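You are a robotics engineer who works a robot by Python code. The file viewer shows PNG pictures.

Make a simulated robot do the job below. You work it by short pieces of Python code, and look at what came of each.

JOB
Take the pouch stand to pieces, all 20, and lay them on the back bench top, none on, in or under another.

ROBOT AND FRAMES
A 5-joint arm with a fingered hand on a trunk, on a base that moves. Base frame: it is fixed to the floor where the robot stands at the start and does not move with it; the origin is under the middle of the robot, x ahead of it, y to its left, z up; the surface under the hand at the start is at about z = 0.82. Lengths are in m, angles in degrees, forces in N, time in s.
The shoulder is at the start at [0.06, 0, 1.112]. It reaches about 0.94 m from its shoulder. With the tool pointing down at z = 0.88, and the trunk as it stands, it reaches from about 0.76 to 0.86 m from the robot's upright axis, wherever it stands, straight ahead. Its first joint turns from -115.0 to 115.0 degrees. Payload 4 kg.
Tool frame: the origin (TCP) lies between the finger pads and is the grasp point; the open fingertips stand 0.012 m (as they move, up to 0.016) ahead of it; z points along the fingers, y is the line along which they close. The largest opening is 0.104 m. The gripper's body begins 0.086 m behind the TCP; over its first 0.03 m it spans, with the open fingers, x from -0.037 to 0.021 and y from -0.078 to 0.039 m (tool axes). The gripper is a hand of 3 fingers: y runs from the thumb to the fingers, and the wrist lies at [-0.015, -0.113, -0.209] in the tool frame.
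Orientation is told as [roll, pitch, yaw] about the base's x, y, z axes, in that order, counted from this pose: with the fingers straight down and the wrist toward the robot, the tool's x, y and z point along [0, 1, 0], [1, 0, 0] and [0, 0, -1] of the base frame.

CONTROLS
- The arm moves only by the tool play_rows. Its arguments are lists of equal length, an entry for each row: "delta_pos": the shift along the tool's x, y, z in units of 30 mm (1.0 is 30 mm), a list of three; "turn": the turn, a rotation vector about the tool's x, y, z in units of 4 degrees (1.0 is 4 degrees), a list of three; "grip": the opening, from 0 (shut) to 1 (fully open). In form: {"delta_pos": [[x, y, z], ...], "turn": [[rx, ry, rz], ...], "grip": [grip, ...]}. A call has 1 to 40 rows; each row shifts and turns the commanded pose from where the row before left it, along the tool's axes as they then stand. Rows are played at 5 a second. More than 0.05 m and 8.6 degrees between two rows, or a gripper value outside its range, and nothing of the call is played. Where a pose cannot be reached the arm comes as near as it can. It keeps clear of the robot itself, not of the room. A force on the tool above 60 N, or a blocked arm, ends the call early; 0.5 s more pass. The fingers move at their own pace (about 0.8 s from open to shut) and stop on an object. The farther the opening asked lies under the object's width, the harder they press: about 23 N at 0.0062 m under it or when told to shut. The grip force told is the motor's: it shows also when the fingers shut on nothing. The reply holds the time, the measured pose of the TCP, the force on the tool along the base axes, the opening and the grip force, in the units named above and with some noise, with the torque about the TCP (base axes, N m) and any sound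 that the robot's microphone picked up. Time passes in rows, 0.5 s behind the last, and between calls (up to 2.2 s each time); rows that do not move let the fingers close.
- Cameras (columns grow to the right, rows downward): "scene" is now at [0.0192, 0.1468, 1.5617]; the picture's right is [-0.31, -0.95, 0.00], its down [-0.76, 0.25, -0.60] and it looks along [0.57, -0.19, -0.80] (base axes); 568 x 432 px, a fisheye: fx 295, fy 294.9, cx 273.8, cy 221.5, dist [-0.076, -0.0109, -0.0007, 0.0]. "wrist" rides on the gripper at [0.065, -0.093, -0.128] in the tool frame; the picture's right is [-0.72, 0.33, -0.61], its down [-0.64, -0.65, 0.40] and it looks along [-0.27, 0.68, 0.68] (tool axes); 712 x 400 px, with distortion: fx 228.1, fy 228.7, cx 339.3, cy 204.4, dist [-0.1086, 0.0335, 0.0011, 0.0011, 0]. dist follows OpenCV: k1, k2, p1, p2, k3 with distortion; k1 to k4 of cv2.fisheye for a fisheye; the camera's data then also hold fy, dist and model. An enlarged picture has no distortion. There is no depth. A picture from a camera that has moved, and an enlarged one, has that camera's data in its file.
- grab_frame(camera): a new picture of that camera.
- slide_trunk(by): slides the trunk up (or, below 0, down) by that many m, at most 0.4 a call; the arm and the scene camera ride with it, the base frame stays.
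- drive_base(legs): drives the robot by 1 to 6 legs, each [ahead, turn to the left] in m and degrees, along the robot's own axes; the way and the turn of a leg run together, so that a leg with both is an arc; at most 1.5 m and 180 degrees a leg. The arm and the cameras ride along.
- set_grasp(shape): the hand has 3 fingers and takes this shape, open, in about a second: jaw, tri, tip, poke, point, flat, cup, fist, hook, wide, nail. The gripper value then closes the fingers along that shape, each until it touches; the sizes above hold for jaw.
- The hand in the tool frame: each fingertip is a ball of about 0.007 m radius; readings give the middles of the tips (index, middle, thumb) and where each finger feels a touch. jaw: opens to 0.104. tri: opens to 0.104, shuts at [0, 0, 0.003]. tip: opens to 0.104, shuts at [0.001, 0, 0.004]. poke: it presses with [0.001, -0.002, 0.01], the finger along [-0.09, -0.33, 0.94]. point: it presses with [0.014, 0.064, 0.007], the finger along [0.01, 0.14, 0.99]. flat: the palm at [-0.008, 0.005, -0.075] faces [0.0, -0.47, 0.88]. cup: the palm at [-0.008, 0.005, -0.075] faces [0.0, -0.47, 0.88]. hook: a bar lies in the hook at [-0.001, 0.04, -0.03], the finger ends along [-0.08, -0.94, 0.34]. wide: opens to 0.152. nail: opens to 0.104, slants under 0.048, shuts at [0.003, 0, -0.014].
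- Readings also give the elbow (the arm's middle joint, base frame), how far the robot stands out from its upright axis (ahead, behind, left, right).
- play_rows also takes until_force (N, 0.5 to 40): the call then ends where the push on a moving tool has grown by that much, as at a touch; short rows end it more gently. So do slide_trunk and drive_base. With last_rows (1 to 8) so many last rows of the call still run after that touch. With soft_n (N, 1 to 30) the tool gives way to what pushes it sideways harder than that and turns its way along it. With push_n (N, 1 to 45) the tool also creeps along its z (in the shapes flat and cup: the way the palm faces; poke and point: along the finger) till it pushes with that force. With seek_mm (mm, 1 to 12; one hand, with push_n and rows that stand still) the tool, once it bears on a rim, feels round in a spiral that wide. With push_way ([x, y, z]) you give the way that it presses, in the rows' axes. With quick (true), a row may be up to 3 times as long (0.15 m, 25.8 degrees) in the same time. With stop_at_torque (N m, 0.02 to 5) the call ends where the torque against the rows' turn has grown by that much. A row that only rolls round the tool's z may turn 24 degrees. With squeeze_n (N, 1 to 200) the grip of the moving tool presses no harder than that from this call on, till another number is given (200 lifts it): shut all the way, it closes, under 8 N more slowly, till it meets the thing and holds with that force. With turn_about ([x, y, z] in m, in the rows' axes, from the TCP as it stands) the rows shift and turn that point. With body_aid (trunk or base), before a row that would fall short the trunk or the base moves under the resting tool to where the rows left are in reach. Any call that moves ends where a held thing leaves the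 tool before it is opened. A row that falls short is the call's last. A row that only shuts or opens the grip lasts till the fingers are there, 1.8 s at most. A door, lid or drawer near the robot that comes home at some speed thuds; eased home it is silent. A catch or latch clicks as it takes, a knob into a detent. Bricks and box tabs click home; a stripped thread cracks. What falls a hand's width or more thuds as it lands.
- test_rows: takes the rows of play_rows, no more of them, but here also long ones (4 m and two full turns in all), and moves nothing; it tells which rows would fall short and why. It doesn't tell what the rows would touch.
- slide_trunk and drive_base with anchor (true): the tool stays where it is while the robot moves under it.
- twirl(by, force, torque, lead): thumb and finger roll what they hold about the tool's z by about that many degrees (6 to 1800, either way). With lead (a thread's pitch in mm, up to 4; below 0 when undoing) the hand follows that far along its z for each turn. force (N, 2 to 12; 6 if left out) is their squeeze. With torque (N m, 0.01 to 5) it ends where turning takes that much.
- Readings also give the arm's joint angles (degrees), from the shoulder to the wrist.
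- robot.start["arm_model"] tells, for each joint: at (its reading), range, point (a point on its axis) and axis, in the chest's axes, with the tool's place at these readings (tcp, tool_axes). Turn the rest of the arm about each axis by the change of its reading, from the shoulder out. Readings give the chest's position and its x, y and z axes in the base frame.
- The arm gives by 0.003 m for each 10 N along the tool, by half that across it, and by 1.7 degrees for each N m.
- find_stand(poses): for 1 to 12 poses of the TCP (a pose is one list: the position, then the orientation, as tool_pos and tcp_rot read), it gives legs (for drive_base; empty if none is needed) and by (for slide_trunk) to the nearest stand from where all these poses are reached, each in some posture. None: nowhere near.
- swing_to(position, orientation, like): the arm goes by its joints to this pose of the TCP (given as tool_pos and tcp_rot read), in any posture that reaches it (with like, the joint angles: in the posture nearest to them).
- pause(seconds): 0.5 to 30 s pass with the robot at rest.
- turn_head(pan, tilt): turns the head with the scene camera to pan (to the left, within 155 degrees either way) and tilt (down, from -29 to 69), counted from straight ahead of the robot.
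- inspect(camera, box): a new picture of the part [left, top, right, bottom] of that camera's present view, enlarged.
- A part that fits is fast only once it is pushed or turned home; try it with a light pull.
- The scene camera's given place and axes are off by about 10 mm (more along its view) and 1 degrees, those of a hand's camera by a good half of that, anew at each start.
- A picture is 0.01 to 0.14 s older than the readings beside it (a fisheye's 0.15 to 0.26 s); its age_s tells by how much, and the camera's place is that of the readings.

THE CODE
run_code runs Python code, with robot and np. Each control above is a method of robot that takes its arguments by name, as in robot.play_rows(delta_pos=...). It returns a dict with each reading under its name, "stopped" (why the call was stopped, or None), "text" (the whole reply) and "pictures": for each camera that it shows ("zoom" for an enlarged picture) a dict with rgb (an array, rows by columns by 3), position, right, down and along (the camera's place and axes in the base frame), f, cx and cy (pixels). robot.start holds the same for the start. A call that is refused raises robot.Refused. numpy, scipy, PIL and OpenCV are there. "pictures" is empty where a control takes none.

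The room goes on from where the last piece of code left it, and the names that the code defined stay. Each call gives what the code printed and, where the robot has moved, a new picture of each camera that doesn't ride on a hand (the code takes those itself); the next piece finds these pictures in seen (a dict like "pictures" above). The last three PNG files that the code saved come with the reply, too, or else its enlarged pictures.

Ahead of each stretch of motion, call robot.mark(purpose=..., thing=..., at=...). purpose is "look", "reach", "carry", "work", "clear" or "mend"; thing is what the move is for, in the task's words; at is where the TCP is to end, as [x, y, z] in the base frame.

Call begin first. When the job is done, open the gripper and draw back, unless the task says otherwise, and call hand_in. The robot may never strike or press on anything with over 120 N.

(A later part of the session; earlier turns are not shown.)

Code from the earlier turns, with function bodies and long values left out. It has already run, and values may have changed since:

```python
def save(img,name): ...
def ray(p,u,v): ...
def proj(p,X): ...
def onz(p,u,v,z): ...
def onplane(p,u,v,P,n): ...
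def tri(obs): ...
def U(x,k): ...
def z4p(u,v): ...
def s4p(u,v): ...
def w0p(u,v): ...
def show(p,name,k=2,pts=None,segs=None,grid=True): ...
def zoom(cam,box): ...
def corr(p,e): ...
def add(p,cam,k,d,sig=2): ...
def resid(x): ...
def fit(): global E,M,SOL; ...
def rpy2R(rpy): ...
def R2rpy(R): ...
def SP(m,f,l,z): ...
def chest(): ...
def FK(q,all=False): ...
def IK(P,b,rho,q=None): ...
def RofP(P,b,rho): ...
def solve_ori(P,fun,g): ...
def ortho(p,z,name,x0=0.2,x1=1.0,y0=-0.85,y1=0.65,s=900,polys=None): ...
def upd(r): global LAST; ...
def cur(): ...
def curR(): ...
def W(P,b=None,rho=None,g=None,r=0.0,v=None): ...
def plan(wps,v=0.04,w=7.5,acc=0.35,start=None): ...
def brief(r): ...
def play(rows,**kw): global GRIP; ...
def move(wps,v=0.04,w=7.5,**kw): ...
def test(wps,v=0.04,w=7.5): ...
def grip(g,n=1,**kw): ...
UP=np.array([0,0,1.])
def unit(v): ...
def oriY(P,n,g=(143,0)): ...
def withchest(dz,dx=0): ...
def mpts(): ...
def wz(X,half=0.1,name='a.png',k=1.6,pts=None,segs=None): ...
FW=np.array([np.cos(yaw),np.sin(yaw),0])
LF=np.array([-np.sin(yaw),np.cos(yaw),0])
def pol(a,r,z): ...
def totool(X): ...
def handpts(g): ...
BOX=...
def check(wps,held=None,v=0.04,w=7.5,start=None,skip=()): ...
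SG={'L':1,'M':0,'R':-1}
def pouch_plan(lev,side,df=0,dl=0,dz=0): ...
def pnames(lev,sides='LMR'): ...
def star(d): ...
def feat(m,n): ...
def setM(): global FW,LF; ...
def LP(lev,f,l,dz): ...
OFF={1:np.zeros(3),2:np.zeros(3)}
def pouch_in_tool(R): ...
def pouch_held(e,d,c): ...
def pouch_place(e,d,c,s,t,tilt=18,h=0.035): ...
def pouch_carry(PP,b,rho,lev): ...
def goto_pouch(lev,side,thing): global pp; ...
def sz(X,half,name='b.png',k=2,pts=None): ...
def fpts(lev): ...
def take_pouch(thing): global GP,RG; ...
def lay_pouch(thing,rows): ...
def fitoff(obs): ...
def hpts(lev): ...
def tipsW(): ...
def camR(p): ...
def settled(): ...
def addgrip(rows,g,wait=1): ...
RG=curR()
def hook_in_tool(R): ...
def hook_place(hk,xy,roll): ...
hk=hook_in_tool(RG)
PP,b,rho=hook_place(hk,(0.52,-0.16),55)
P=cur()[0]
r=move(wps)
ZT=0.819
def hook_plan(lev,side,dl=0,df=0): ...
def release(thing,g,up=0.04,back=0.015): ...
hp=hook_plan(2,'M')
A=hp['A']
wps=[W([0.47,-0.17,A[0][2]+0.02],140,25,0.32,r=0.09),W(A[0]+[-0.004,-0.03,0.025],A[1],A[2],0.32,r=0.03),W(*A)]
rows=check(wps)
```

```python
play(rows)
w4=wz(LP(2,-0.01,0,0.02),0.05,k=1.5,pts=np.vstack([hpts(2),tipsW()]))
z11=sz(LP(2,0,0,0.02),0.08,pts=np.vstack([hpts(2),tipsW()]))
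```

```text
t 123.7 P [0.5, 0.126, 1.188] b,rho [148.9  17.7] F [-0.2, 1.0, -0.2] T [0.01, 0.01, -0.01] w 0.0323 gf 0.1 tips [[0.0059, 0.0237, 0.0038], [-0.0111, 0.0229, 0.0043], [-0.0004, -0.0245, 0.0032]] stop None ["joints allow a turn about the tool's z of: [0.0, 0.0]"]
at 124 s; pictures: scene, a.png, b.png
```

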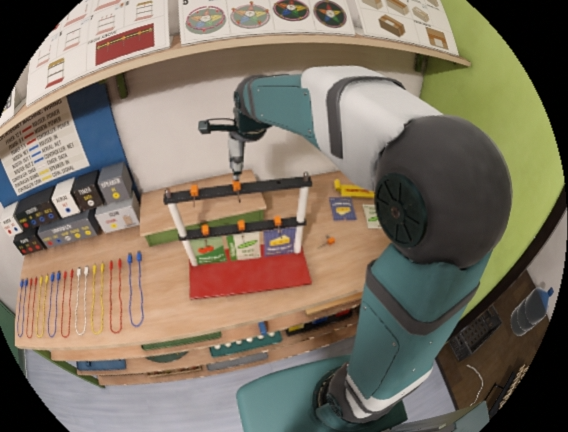

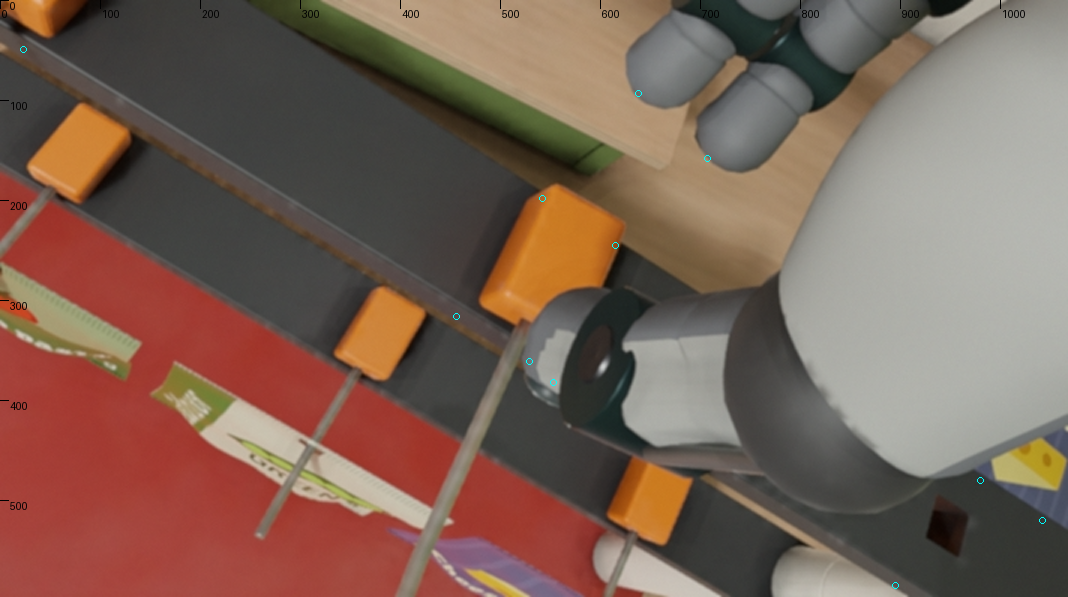

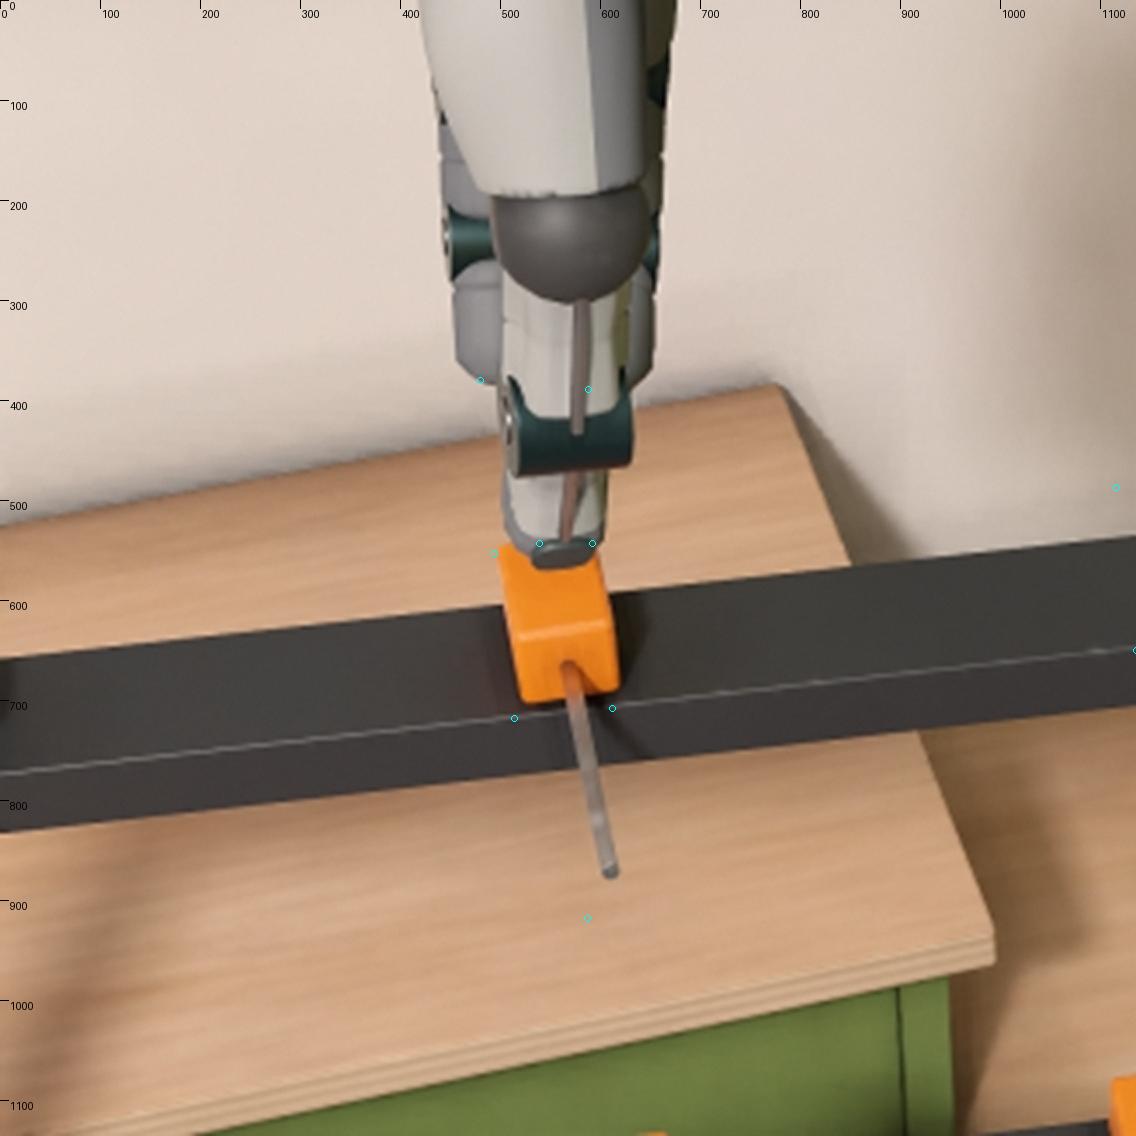

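```python
def touches(r):
    t=[l for l in r['text'].split('\n') if l.startswith('touch')]
    if not t: return [None]*3
    return eval(t[0][6:].replace('-,','None,').replace(' -]',' None]'))
def take_hook(thing):
    global RG
    rows=plan([W(*hp['B']),W(*hp['G'],v=0.005)],v=0.014)[0]
    r=play(addgrip(rows,0.0,1),squeeze_n=12); t=touches(r)
    if r['stopped'] or t[2] is None or (t[0] is None and t[1] is None): print('CHECK'); return False
    P=cur()[0]; RG=curR()
    robot.mark(purpose='work',thing=thing+': pull it out of the rail',at=list(P+0.03*UP))
    r=move([W(P+0.03*UP-0.001*FW)],v=0.008,until_force=6); return not r['stopped']
hp=hook_plan(2,'M',dl=0.0013,df=0.002)
ok=take_hook('the upper middle hook')
w4=wz(cur()[0]-0.01*UP,0.05,k=1.5)
hk=hook_in_tool(RG); PP,b,rho=hook_place(hk,(0.50,0.41),-40)
```

```text
t 126.2 P [0.5016, 0.1295, 1.1567] b,rho [148.8  18. ] F [0.0, 0.9, -0.3] T [0.01, -0.01, 0.01] w 0.0171 gf 11.8 tips [[0.0064, 0.0151, 0.0041], [-0.011, 0.0171, 0.0046], [0.0022, -0.0166, 0.0026]] stop None ['mean force: [0.04, 0.03, 0.48]', 'touch: [[0.004, 0.011, 0.0045], [-0.0121, 0.0123, 0.0053], [0.0002, -0.013, 0.0046]]', "joints allow a turn about the tool's z of: [0.0, 0.0]"]
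t 128.0 P [0.4997, 0.1298, 1.1868] b,rho [148.8  18.1] F [-0.7, -0.3, 0.0] T [-0.02, -0.01, -0.02] w 0.014 gf 8.6 tips [[0.0064, 0.0107, 0.0029], [-0.0122, 0.0166, 0.0049], [0.0015, -0.0151, 0.0034]] stop None ['touch: [[0.0014, 0.0095, 0.0008], [-0.0111, 0.0124, 0.0049], [-0.0017, -0.0123, 0.0048]]', "joints allow a turn about the tool's z of: [0.0, 0.0]"]
place [0.5    0.41   0.8463] 137.48719805006186 -49.3770373043646 hook low -0.027344339187512175 hand low -0.015575880614170437 rod to [0.4969 0.3479 0.8392] peg [0.5216 0.4012 0.8241]
at 128 s; pictures: scene, a.png
```

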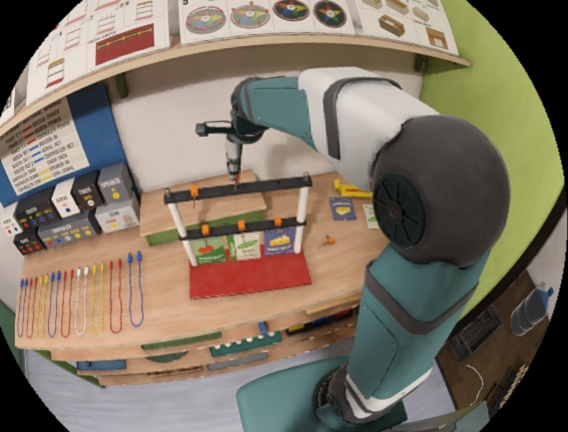

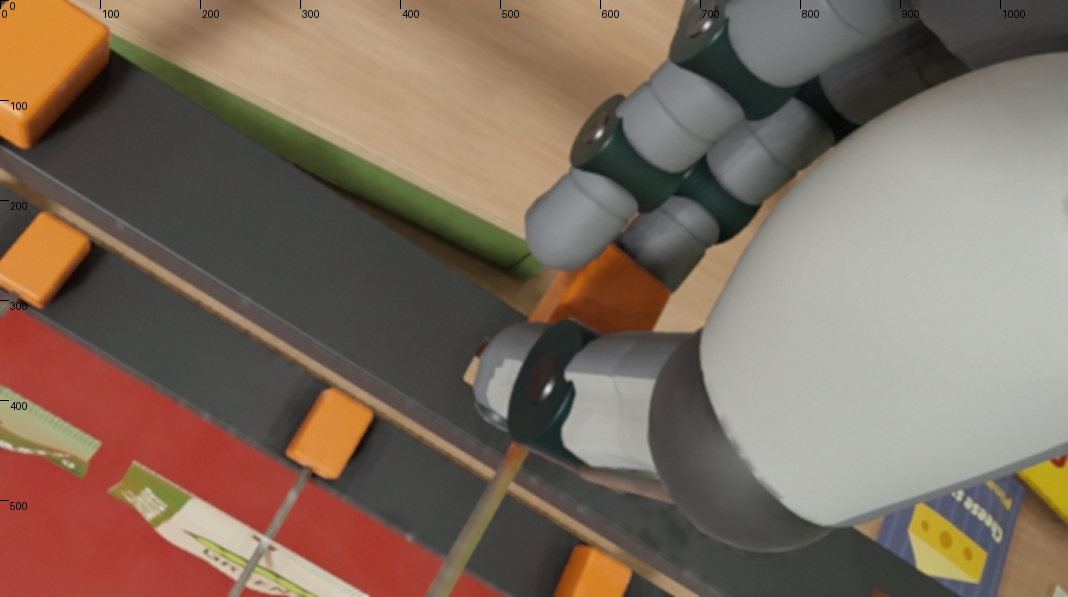

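```python
w5=wz(cur()[0]-0.01*UP,0.05,k=1.5)
print(np.abs(w5['rgb'].astype(int)-w4['rgb']).mean())
z11=sz(LP(2,0,0,0.03),0.07,k=1.3)
f_,l_,u_,c_,pts_=hk; hk=(f_,l_,u_,c_-0.007*l_,pts_-0.007*l_)
PP,b,rho=hook_place(hk,(0.50,0.41),-35)
P=cur()[0]
wps=[W(P+[-0.03,0.04,0.025],r=0.03),W([0.42,0.37,P[2]+0.01],146,0,r=0.09),W(PP+[-0.02,0.0,0.09],b,rho,r=0.04),W(PP+[0,0,0.006],b,rho,v=0.025)]
rows=check(wps,hk[4])
```

```text
13.213860736265598
place [0.5    0.41   0.8437] 140.68586074075012 -43.50388579472323 hook low -0.024656139817077344 hand low -0.01542300458770491 rod to [0.4967 0.3473 0.8401] peg [0.5244 0.3987 0.8236]
19 rows [-42.   3.  92.  -5. -44.] [-12.  54. 105.  42.  18.] {'hand-table': (0.017, 19), 'hand-frame': (0.008, 0), 'hand-rods': (0.035, 19), 'hand-top': (0.013, 0), 'arm-frame': (0.017, 19), 'arm-rods': (0.03, 19), 'arm-top': (0.033, 19), 'held-table': (0.006, 19), 'held-frame': (-0.01, 0), 'held-base': (0.032, 19), 'held-top': (-0.005, 0)}
at 128 s; pictures: a.png, b.png
```

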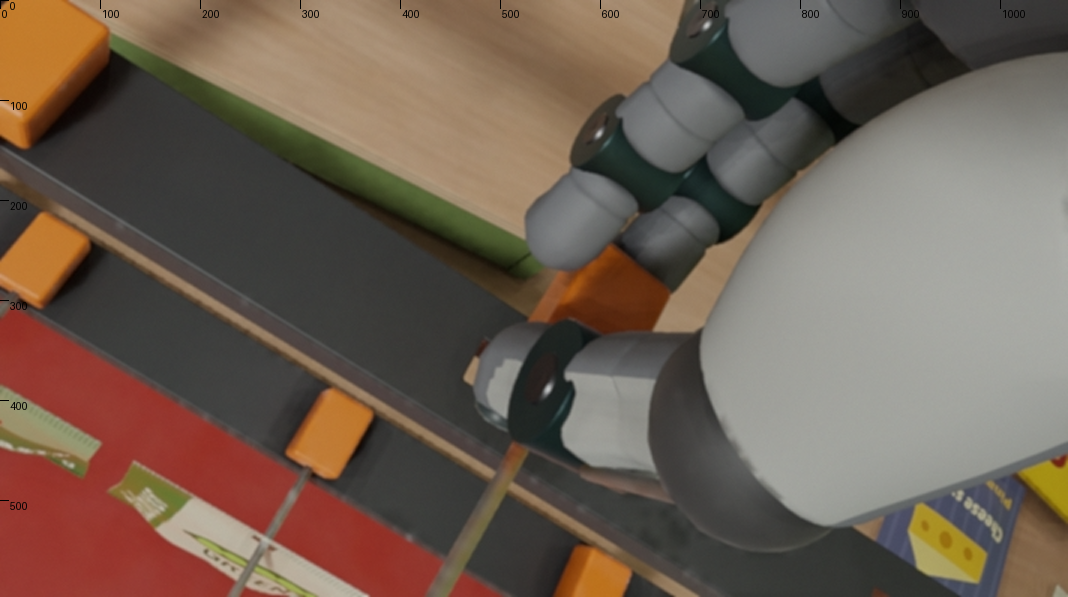

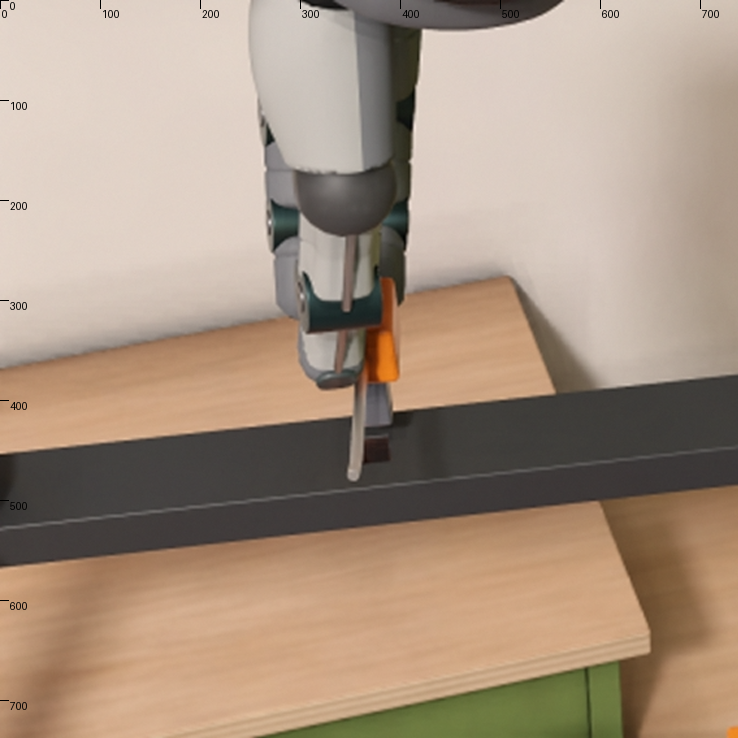

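```python
PP,b,rho=hook_place(hk,(0.485,0.412),-35)
wps=[W(P+[-0.03,0.04,0.025],r=0.03),W([0.41,0.37,P[2]+0.01],146,0,r=0.09),W(PP+[-0.02,0.0,0.09],b,rho,r=0.04),W(PP+[0,0,0.007],b,rho,v=0.025)]
rows=check(wps,hk[4])
robot.mark(purpose='carry',thing='the upper middle hook',at=list(PP))
r=play(rows)
if not r['stopped']: move([W(PP-[0,0,0.005],b,rho)],v=0.003,until_force=1.2)
w4=wz(cur()[0]-0.01*UP,0.06,k=1.5)
```

```text
place [0.485  0.412  0.8437] 140.68586074075014 -43.50388579472323 hook low -0.024656139817077347 hand low -0.015423004587704917 rod to [0.4828 0.3493 0.8401] peg [0.5096 0.4011 0.8236]
19 rows [-43.   3.  95.  -7. -44.] [-12.  52. 105.  42.  18.] {'hand-table': (0.018, 19), 'hand-frame': (0.008, 0), 'hand-rods': (0.043, 19), 'hand-top': (0.013, 0), 'arm-frame': (0.03, 19), 'arm-rods': (0.037, 19), 'arm-top': (0.043, 19), 'held-table': (0.007, 19), 'held-frame': (-0.01, 0), 'held-base': (0.034, 19), 'held-top': (-0.005, 0)}
t 132.3 P [0.4863, 0.4121, 0.8507] b,rho [140.5 -43.7] F [0.0, 0.1, -0.2] T [0.02, 0.0, 0.01] w 0.0141 gf 12.0 tips [[0.0059, 0.0083, 0.0028], [-0.0127, 0.0171, 0.0039], [0.0007, -0.0127, 0.0031]] stop None ['touch: [[-0.0005, 0.0088, 0.0016], [-0.0116, 0.0137, 0.0043], [-0.0011, -0.0091, 0.0044]]', "joints allow a turn about the tool's z of: [0.0, 0.0]"]
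t 134.0 P [0.4864, 0.4119, 0.8433] b,rho [140.3 -43.7] F [-0.8, -0.5, 0.8] T [0.02, -0.01, 0.03] w 0.0136 gf 11.8 tips [[0.0049, 0.0042, 0.0027], [-0.0127, 0.0171, 0.0039], [0.0007, -0.0127, 0.0031]] stop stopped in row 6: the force on the tool changed by as much as was asked; the commanded pose now lies on the row's line, as far along as the tool got ['touch: [[0.0012, 0.0049, 0.0019], [-0.011, 0.0131, 0.004], [-0.0014, -0.0097, 0.0034]]', "joints allow a turn about the tool's z of: [0.0, 0.0]", "stopped in row 6: the force on the tool changed by as much as was asked; the commanded pose now lies on the row's line, as far along as the tool got"]
at 134 s; pictures: scene, a.png
```

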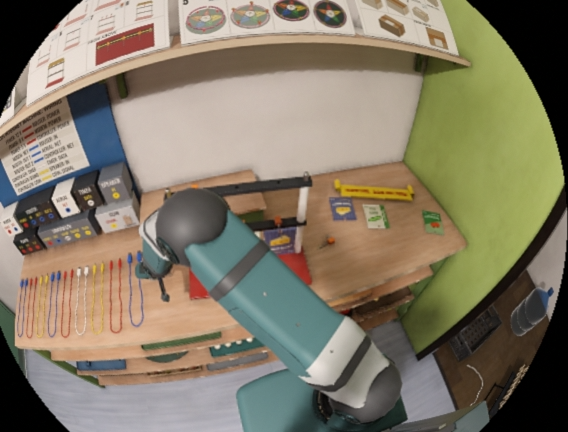

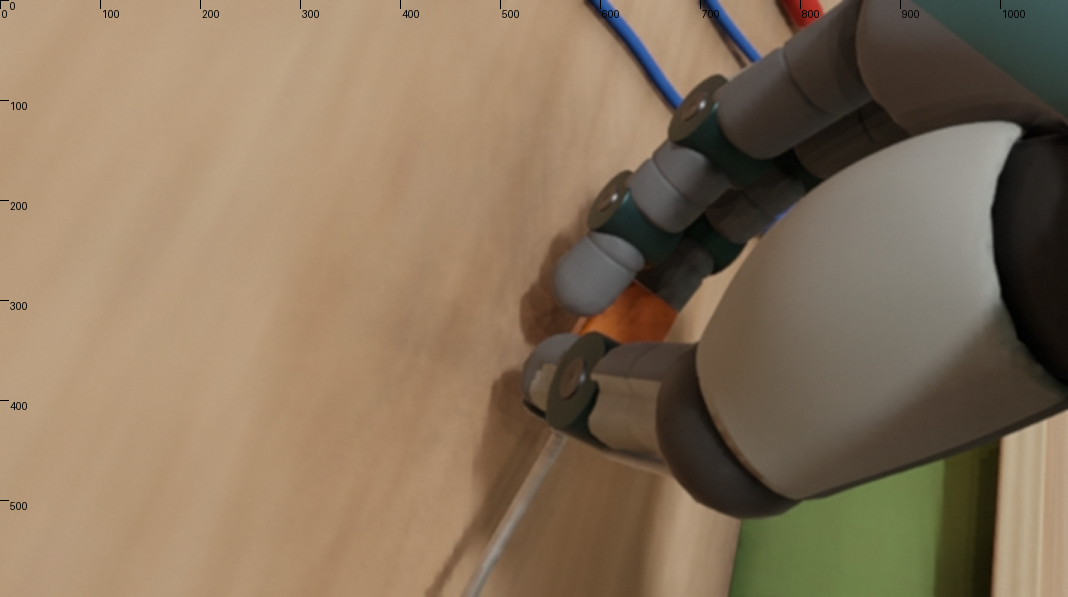

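```python
release('the upper middle hook',0.4)
w4=wz(PP,0.07,k=1.3,name='c.png')
OFF[2]=np.array([0.002,0.002,0.0])
hp=hook_plan(2,'L',dl=-0.0035); A=hp['A']
robot.mark(purpose='reach',thing='the upper left hook',at=list(hp['G'][0]))
wps=[W([0.44,0.385,A[0][2]+0.015],144,0,0.32,r=0.09),W(A[0]+[-0.008,0.025,0.028],A[1],A[2],0.32,r=0.03),W(*A)]
rows=check(wps)
```

```text
t 136.7 P [0.482, 0.4153, 0.8972] b,rho [140.4 -43.3] F [0.2, -0.3, -0.3] T [0.0, 0.01, 0.02] w 0.0428 gf 0.1 tips [[0.0066, 0.0268, 0.0043], [-0.0108, 0.0277, 0.0046], [-0.001, -0.029, 0.0037]] stop None ["joints allow a turn about the tool's z of: [0.0, 0.0]"]
17 rows [-42.  10.  94.  -3. -43.] [-21.  46. 101.  40.  30.] {'hand-frame': (0.005, 17), 'hand-top': (0.017, 17), 'arm-frame': (0.034, 2), 'arm-top': (0.041, 3)}
at 137 s; pictures: scene, c.png
```

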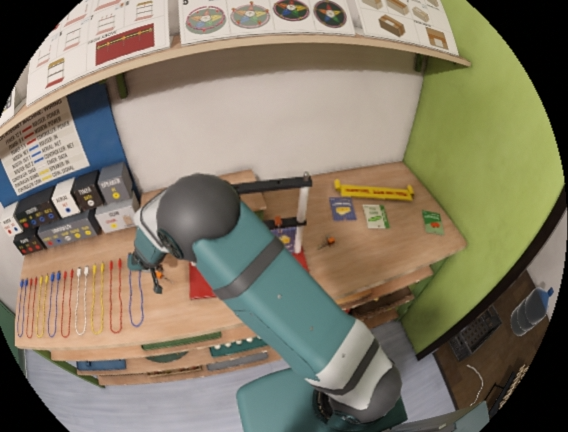

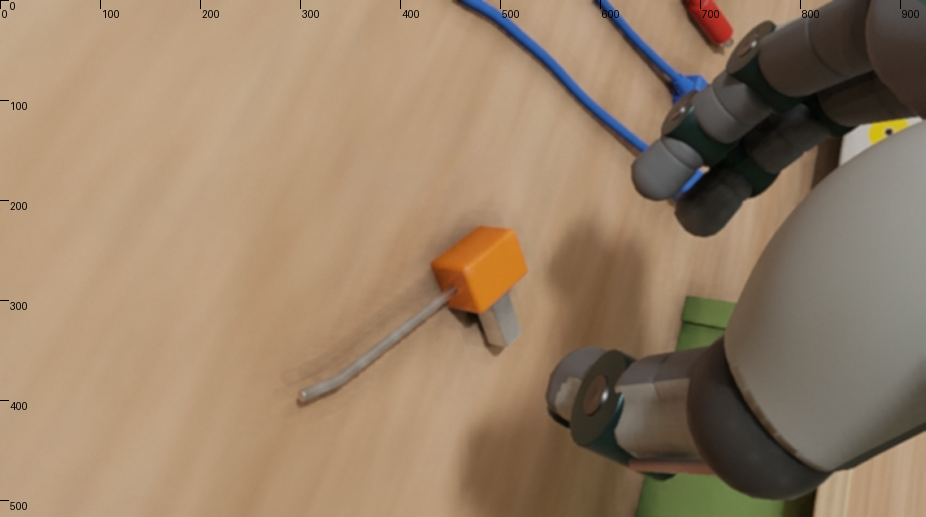

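```python
wc=corr(w4,E[1]); print([onz(wc,U(u,1.3),U(v,1.3),0.827).round(3) for u,v in ((478,268),(303,398),(505,345))])
play(rows)
w4=wz(LP(2,-0.01,0.1,0.02),0.05,k=1.5,pts=np.vstack([hpts(2),tipsW()]))
z11=sz(LP(2,0,0.1,0.02),0.08,pts=np.vstack([hpts(2),tipsW()]))
```

```text
[array([0.502, 0.419, 0.827]), array([0.468, 0.371, 0.827]), array([0.526, 0.403, 0.827])]
t 140.6 P [0.5041, 0.2252, 1.1868] b,rho [146.6  29.5] F [1.2, 0.2, -0.2] T [-0.01, 0.0, 0.0] w 0.0337 gf 0.1 tips [[0.0068, 0.0238, 0.0044], [-0.011, 0.024, 0.004], [-0.0002, -0.0253, 0.0038]] stop None ["joints allow a turn about the tool's z of: [0.0, 0.0]"]
at 141 s; pictures: scene, a.png, b.png
```

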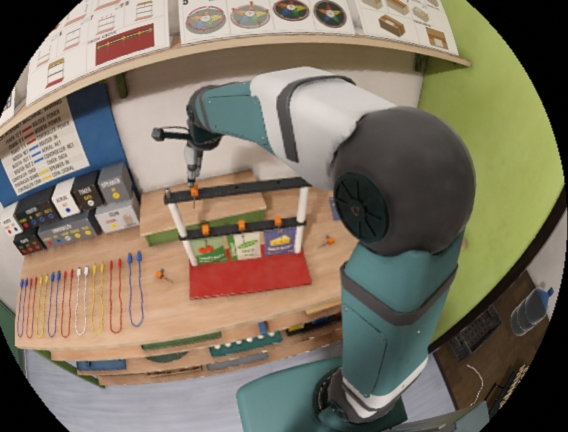

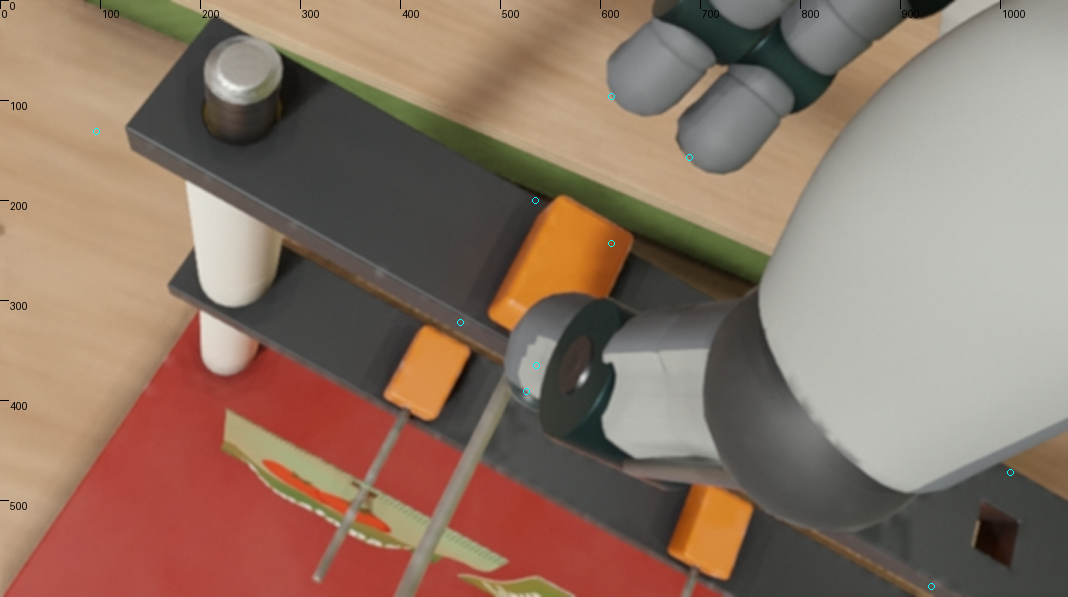

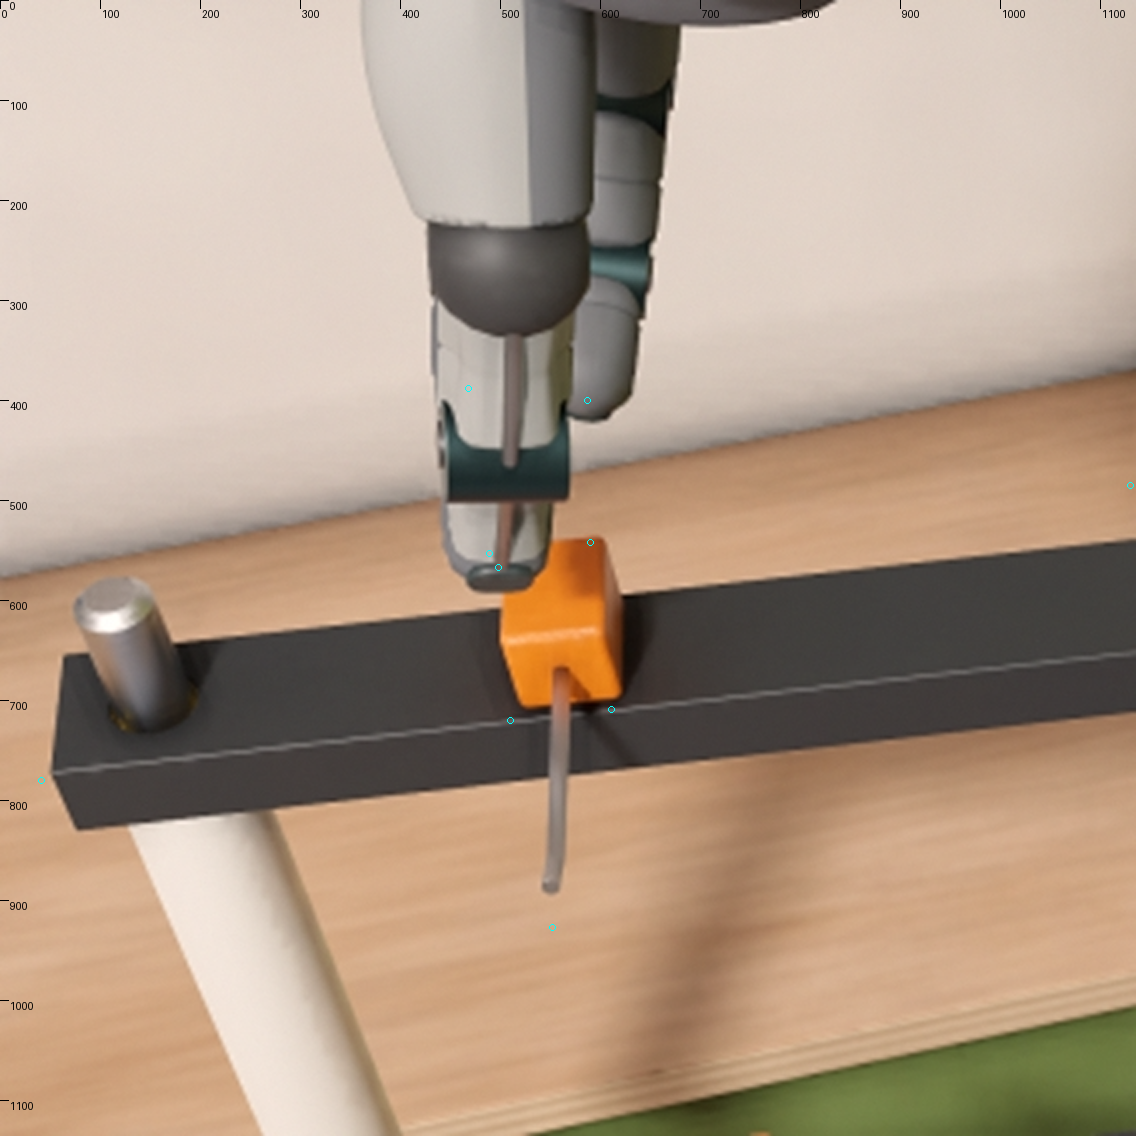

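```python
hp=hook_plan(2,'L',dl=-0.0058,df=0.0015)
ok=take_hook('the upper left hook')
w4=wz(cur()[0]-0.01*UP,0.05,k=1.5)
hk=hook_in_tool(RG); PP,b,rho=hook_place(hk,(0.40,0.412),-35)
P=cur()[0]
wps=[W(P+[-0.035,0.03,0.025],r=0.03),W([0.39,0.37,P[2]-0.01],146,0,r=0.09),W(PP+[-0.005,0.0,0.09],b,rho,r=0.04),W(PP+[0,0,0.007],b,rho,v=0.025)]
rows=check(wps,hk[4])
```

```text
t 143.1 P [0.5074, 0.2218, 1.157] b,rho [146.6  29.1] F [0.8, -0.9, 1.0] T [0.0, 0.03, 0.02] w 0.0181 gf 11.7 tips [[0.0065, 0.0145, 0.0033], [-0.0113, 0.014, 0.004], [0.0008, -0.0178, 0.003]] stop None ['mean force: [-0.01, 0.32, 0.23]', 'touch: [[0.0046, 0.0092, 0.0053], [-0.0064, 0.011, 0.0072], [-0.0002, -0.0126, 0.0045]]', "joints allow a turn about the tool's z of: [0.0, 0.0]"]
t 144.9 P [0.5063, 0.2214, 1.1877] b,rho [146.6  29.2] F [0.1, 0.5, -1.1] T [0.01, -0.02, -0.01] w 0.0082 gf 12.1 tips [[0.0063, 0.0107, 0.0042], [-0.011, 0.0062, 0.0014], [-0.0001, -0.0123, 0.0025]] stop None ['touch: [[0.0036, 0.0063, 0.0061], [-0.0059, 0.004, 0.0062], [-0.0007, -0.0141, 0.0118]]', "joints allow a turn about the tool's z of: [0.0, 0.0]"]
place [0.4    0.412  0.8477] 144.0257375121017 -34.234419441133916 hook low -0.028671172802531387 hand low -0.014978333255894365 rod to [0.3902 0.3506 0.8401] peg [0.4187 0.4016 0.8236]
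18 rows [-47.   6. 100.  -9. -34.] [-20.  46. 110.  39.  29.] {'hand-table': (0.022, 18), 'hand-frame': (0.008, 0), 'hand-top': (0.013, 0), 'held-table': (0.007, 18), 'held-frame': (-0.009, 0), 'held-base': (0.035, 18), 'held-top': (-0.004, 0)}
at 145 s; pictures: scene, a.png
```

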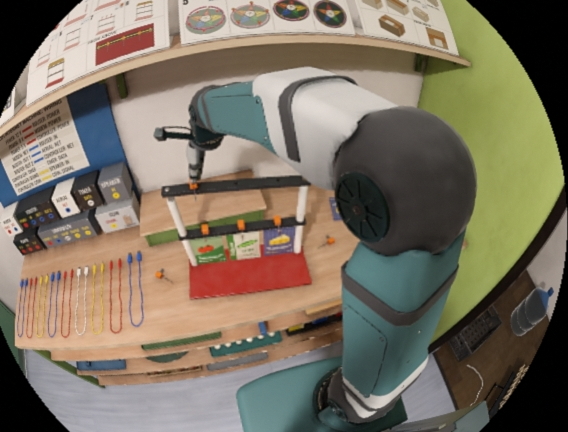

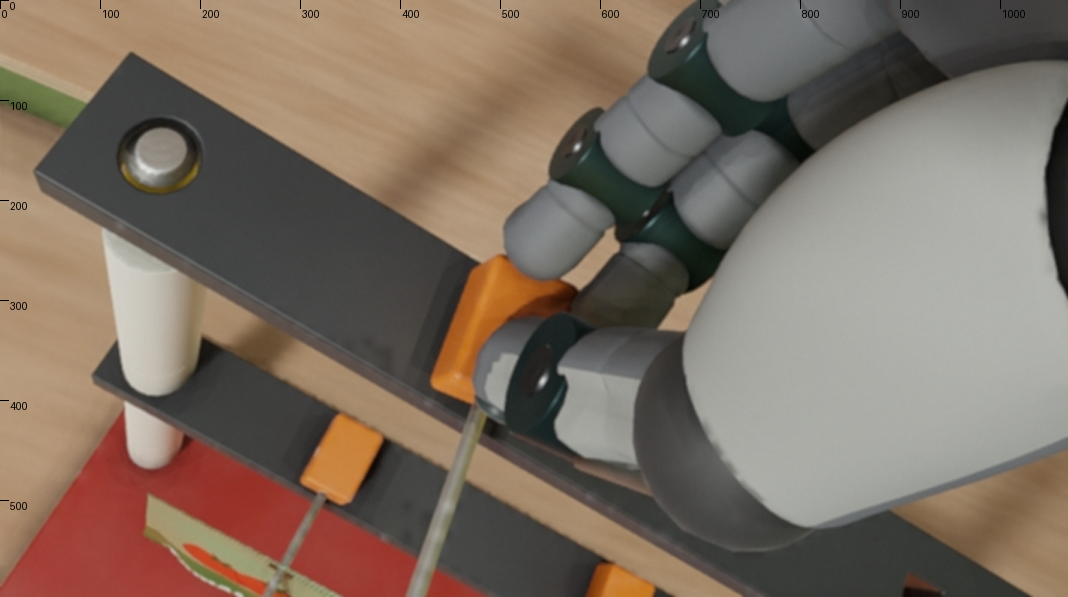

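```python
z11=sz(LP(2,0,0.08,0.01),0.12,k=1.5,name='c.png',pts=hpts(2))
P=cur()[0]
robot.mark(purpose='mend',thing='the upper rail, lifted by the left hook: seat it again',at=list(P-0.025*UP))
r=move([W(P-0.026*UP+0.001*FW)],v=0.005,until_force=2)
w4=wz(cur()[0]-0.01*UP,0.05,k=1.5)
z11=sz(LP(2,0,0.08,0.01),0.12,k=1.5,pts=hpts(2))
```

```text
t 146.8 P [0.5052, 0.2225, 1.1687] b,rho [146.7  29.2] F [-0.2, -0.7, -1.2] T [-0.02, -0.04, -0.01] w 0.008 gf 11.6 tips [[0.0048, 0.0093, 0.004], [-0.0116, 0.0046, 0.0024], [-0.0001, -0.0123, 0.0025]] stop stopped in row 7: the force on the tool changed by as much as was asked; the commanded pose now lies on the row's line, as far along as the tool got ['touch: [[0.0041, 0.0072, 0.0064], [-0.0069, 0.0027, 0.0077], [-0.0008, -0.0138, 0.0109]]', "joints allow a turn about the tool's z of: [0.0, 0.0]", "stopped in row 7: the force on the tool changed by as much as was asked; the commanded pose now lies on the row's line, as far along as the tool got"]
at 147 s; pictures: scene, c.png, a.png, b.png
```

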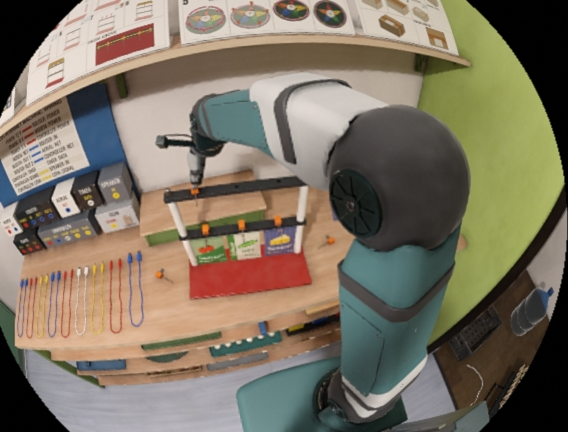

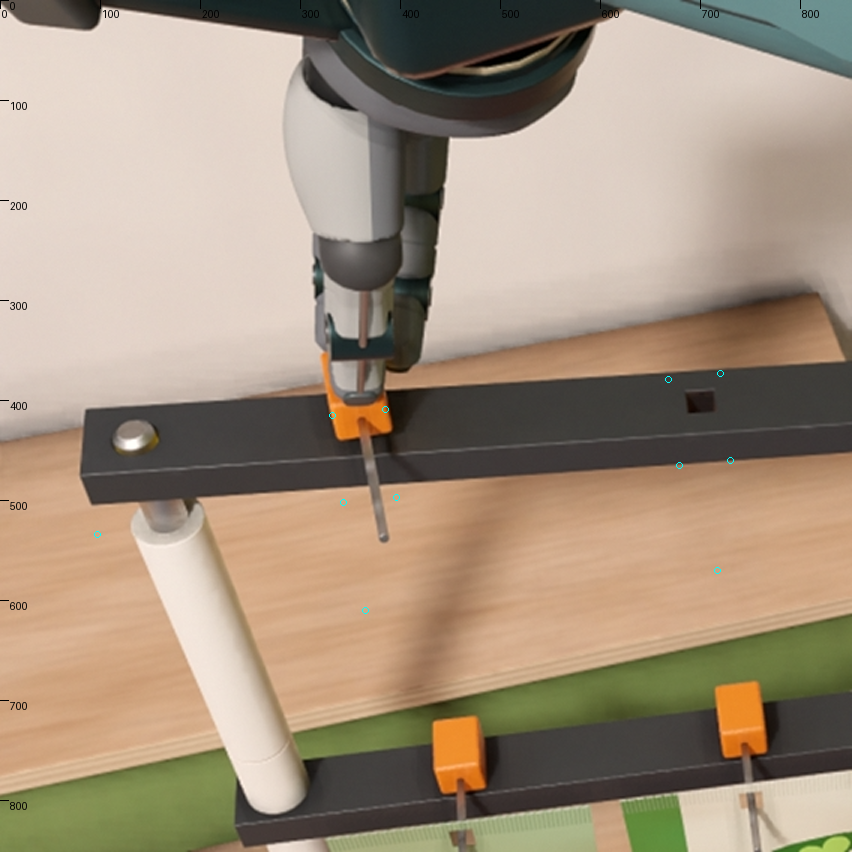

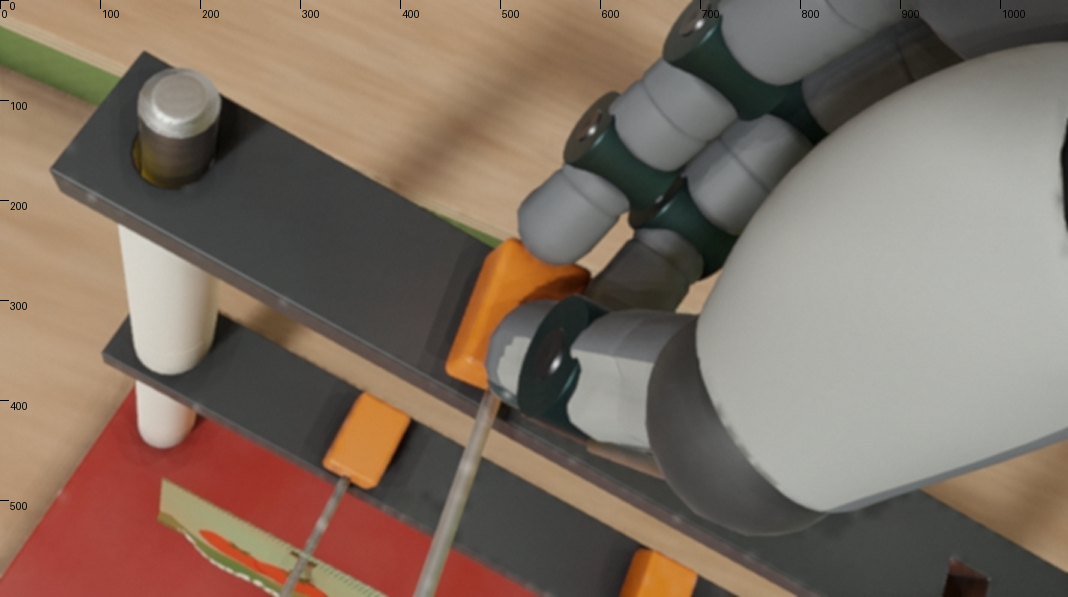

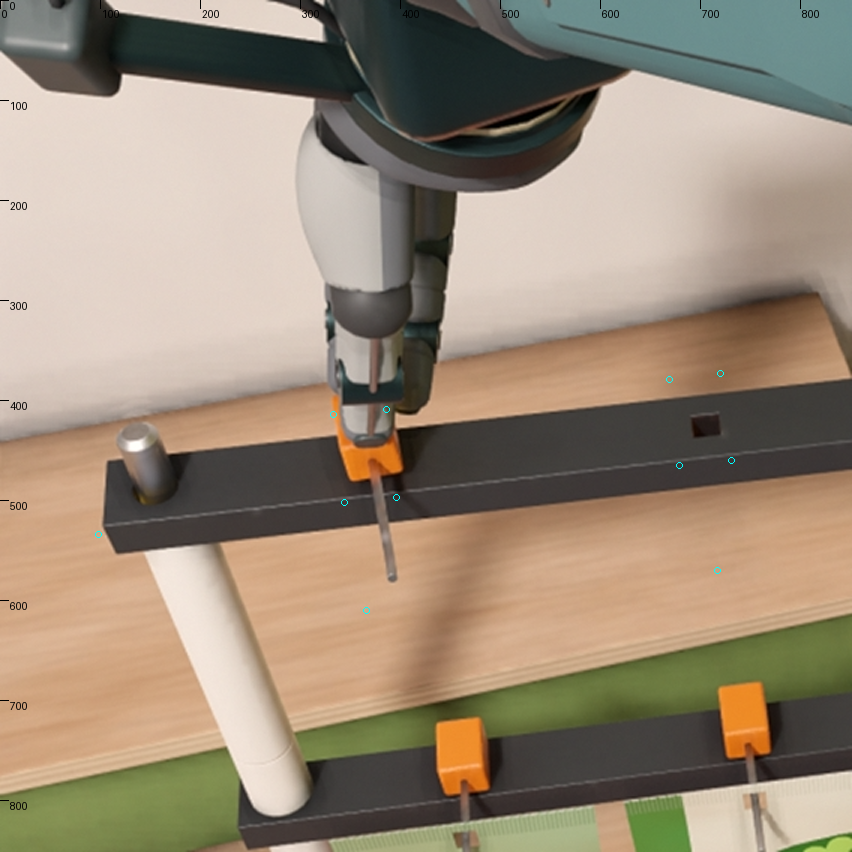

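```python
P=cur()[0]
robot.mark(purpose='mend',thing='the upper left hook: grip it anew with a fingertip pinch',at=list(hp['G'][0]))
rows=plan([W(P+0.012*UP,g=0.32)],v=0.015)[0]
for k,val in (('delta_pos',[0,0,0]),('turn',[0,0,0]),('grip',0.32)): rows[k].insert(0,val)
rows['grip']=[0.32]*len(rows['grip']); play(rows)
brief(upd(robot.set_grasp(shape='tip'))); GRIP=1.0
w4=wz(LP(2,-0.01,0.1,0.02),0.06,k=1.5,pts=np.vstack([hpts(2),tipsW()]))
z11=sz(LP(2,0,0.1,0.02),0.08,pts=np.vstack([hpts(2),tipsW()]))
```

```text
t 149.2 P [0.5063, 0.2226, 1.1798] b,rho [146.6  29.2] F [0.2, -0.1, -0.4] T [0.05, 0.04, -0.02] w 0.0351 gf 0.1 tips [[0.0051, 0.023, 0.0038], [-0.0112, 0.0227, 0.0041], [-0.0004, -0.0248, 0.0017]] stop None ["joints allow a turn about the tool's z of: [0.0, 0.0]"]
t 150.1 P [0.5063, 0.2226, 1.1796] b,rho [146.6  29.2] F [0.5, -0.2, 0.3] T [0.0, 0.0, -0.03] w 0.0924 gf 0.0 tips [[0.0, 0.0577, 0.0023], [-0.0082, -0.0036, -0.0428], [0.0004, -0.0587, 0.0018]] stop None []
at 151 s; pictures: scene, a.png, b.png
```

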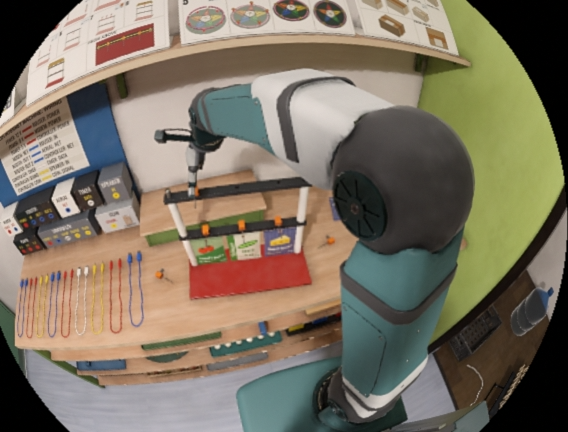

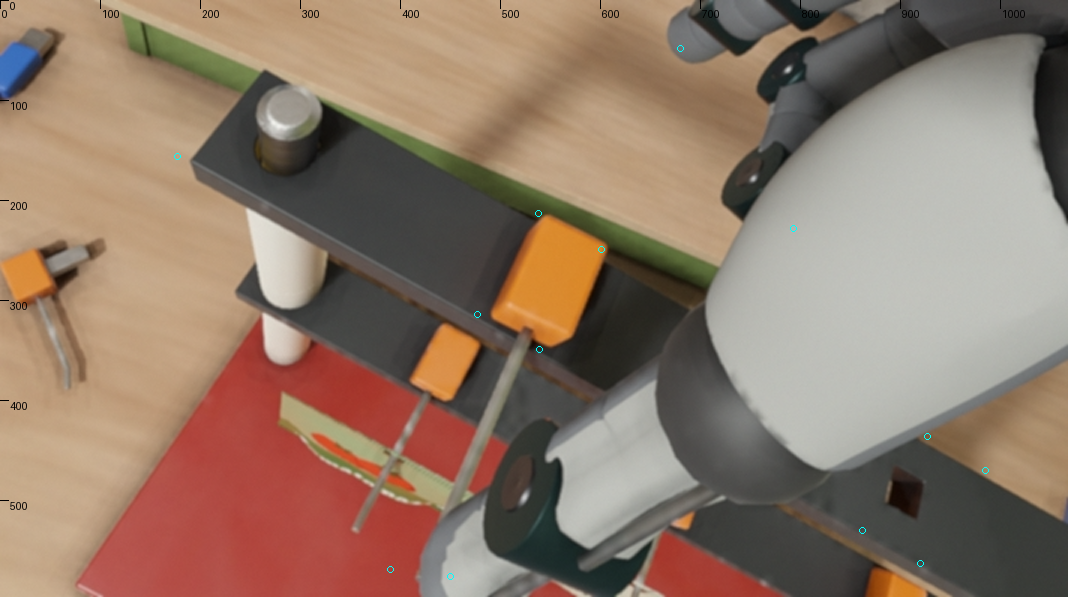

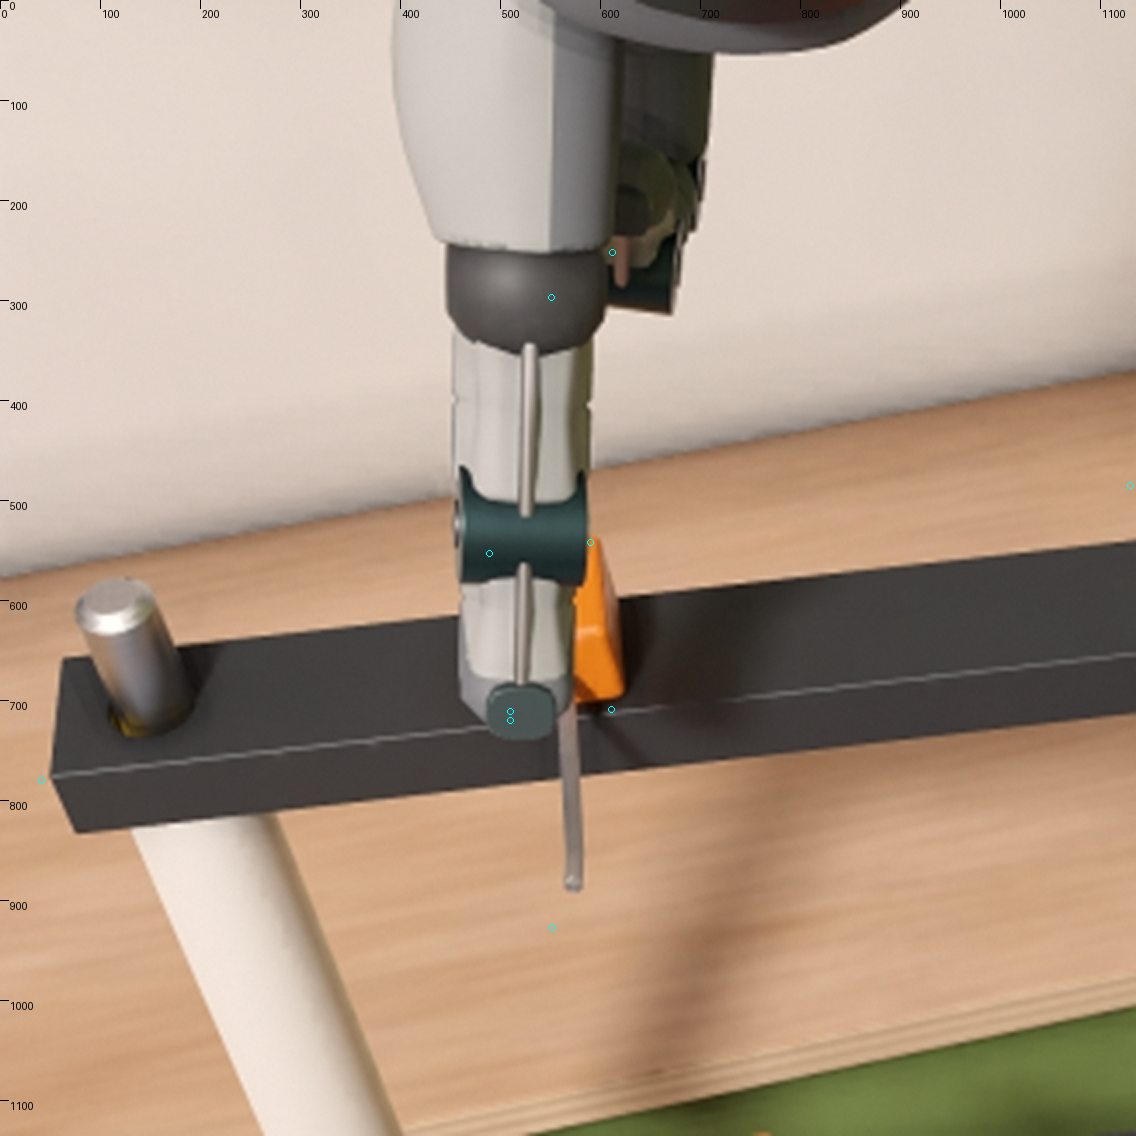

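```python
hp=hook_plan(2,'L',dl=-0.0035,df=0.0005)
move([W(hp['G'][0]+0.005*UP,*hp['G'][1:],g=0.33)],v=0.012)
move([W(hp['G'][0]-0.005*UP,*hp['G'][1:])],v=0.002,until_force=1.2)
r=grip(0.0,squeeze_n=5)
w4=wz(cur()[0]-0.01*UP,0.05,k=1.5)
```

```text
t 154.6 P [0.5057, 0.2243, 1.1643] b,rho [146.7  29.7] F [-0.1, 0.0, 0.3] T [0.0, 0.0, 0.02] w 0.0405 gf 3.4 tips [[0.0002, 0.0251, 0.0041], [-0.0094, -0.0042, -0.0469], [0.0, -0.0277, 0.0033]] stop None ["joints allow a turn about the tool's z of: [0.0, 0.0]"]
t 156.7 P [0.5049, 0.2236, 1.1549] b,rho [146.5  30.1] F [-0.3, -0.6, 1.4] T [-0.01, 0.01, 0.0] w 0.034 gf 0.1 tips [[0.001, 0.0242, 0.0039], [-0.0094, -0.0042, -0.0469], [0.0005, -0.0254, 0.0028]] stop stopped in row 8: the force on the tool changed by as much as was asked; the commanded pose now lies on the row's line, as far along as the tool got ['touch: [-, -, [-0.0024, -0.0269, 0.0111]]', "joints allow a turn about the tool's z of: [0.0, 0.0]", "stopped in row 8: the force on the tool changed by as much as was asked; the commanded pose now lies on the row's line, as far along as the tool got"]
t 157.8 P [0.504, 0.2239, 1.1565] b,rho [146.5  30.1] F [-0.1, 0.2, 2.8] T [0.03, 0.04, -0.03] w 0.0154 gf 4.7 tips [[-0.0001, 0.0195, 0.0052], [-0.0094, -0.0042, -0.0469], [0.0002, -0.0178, 0.004]] stop None ['mean force: [-0.11, 0.03, 1.42]', 'touch: [[-0.0003, 0.0149, 0.0059], -, [-0.0001, -0.0172, 0.0099]]', "joints allow a turn about the tool's z of: [0.0, 0.0]"]
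at 158 s; pictures: scene, a.png
```

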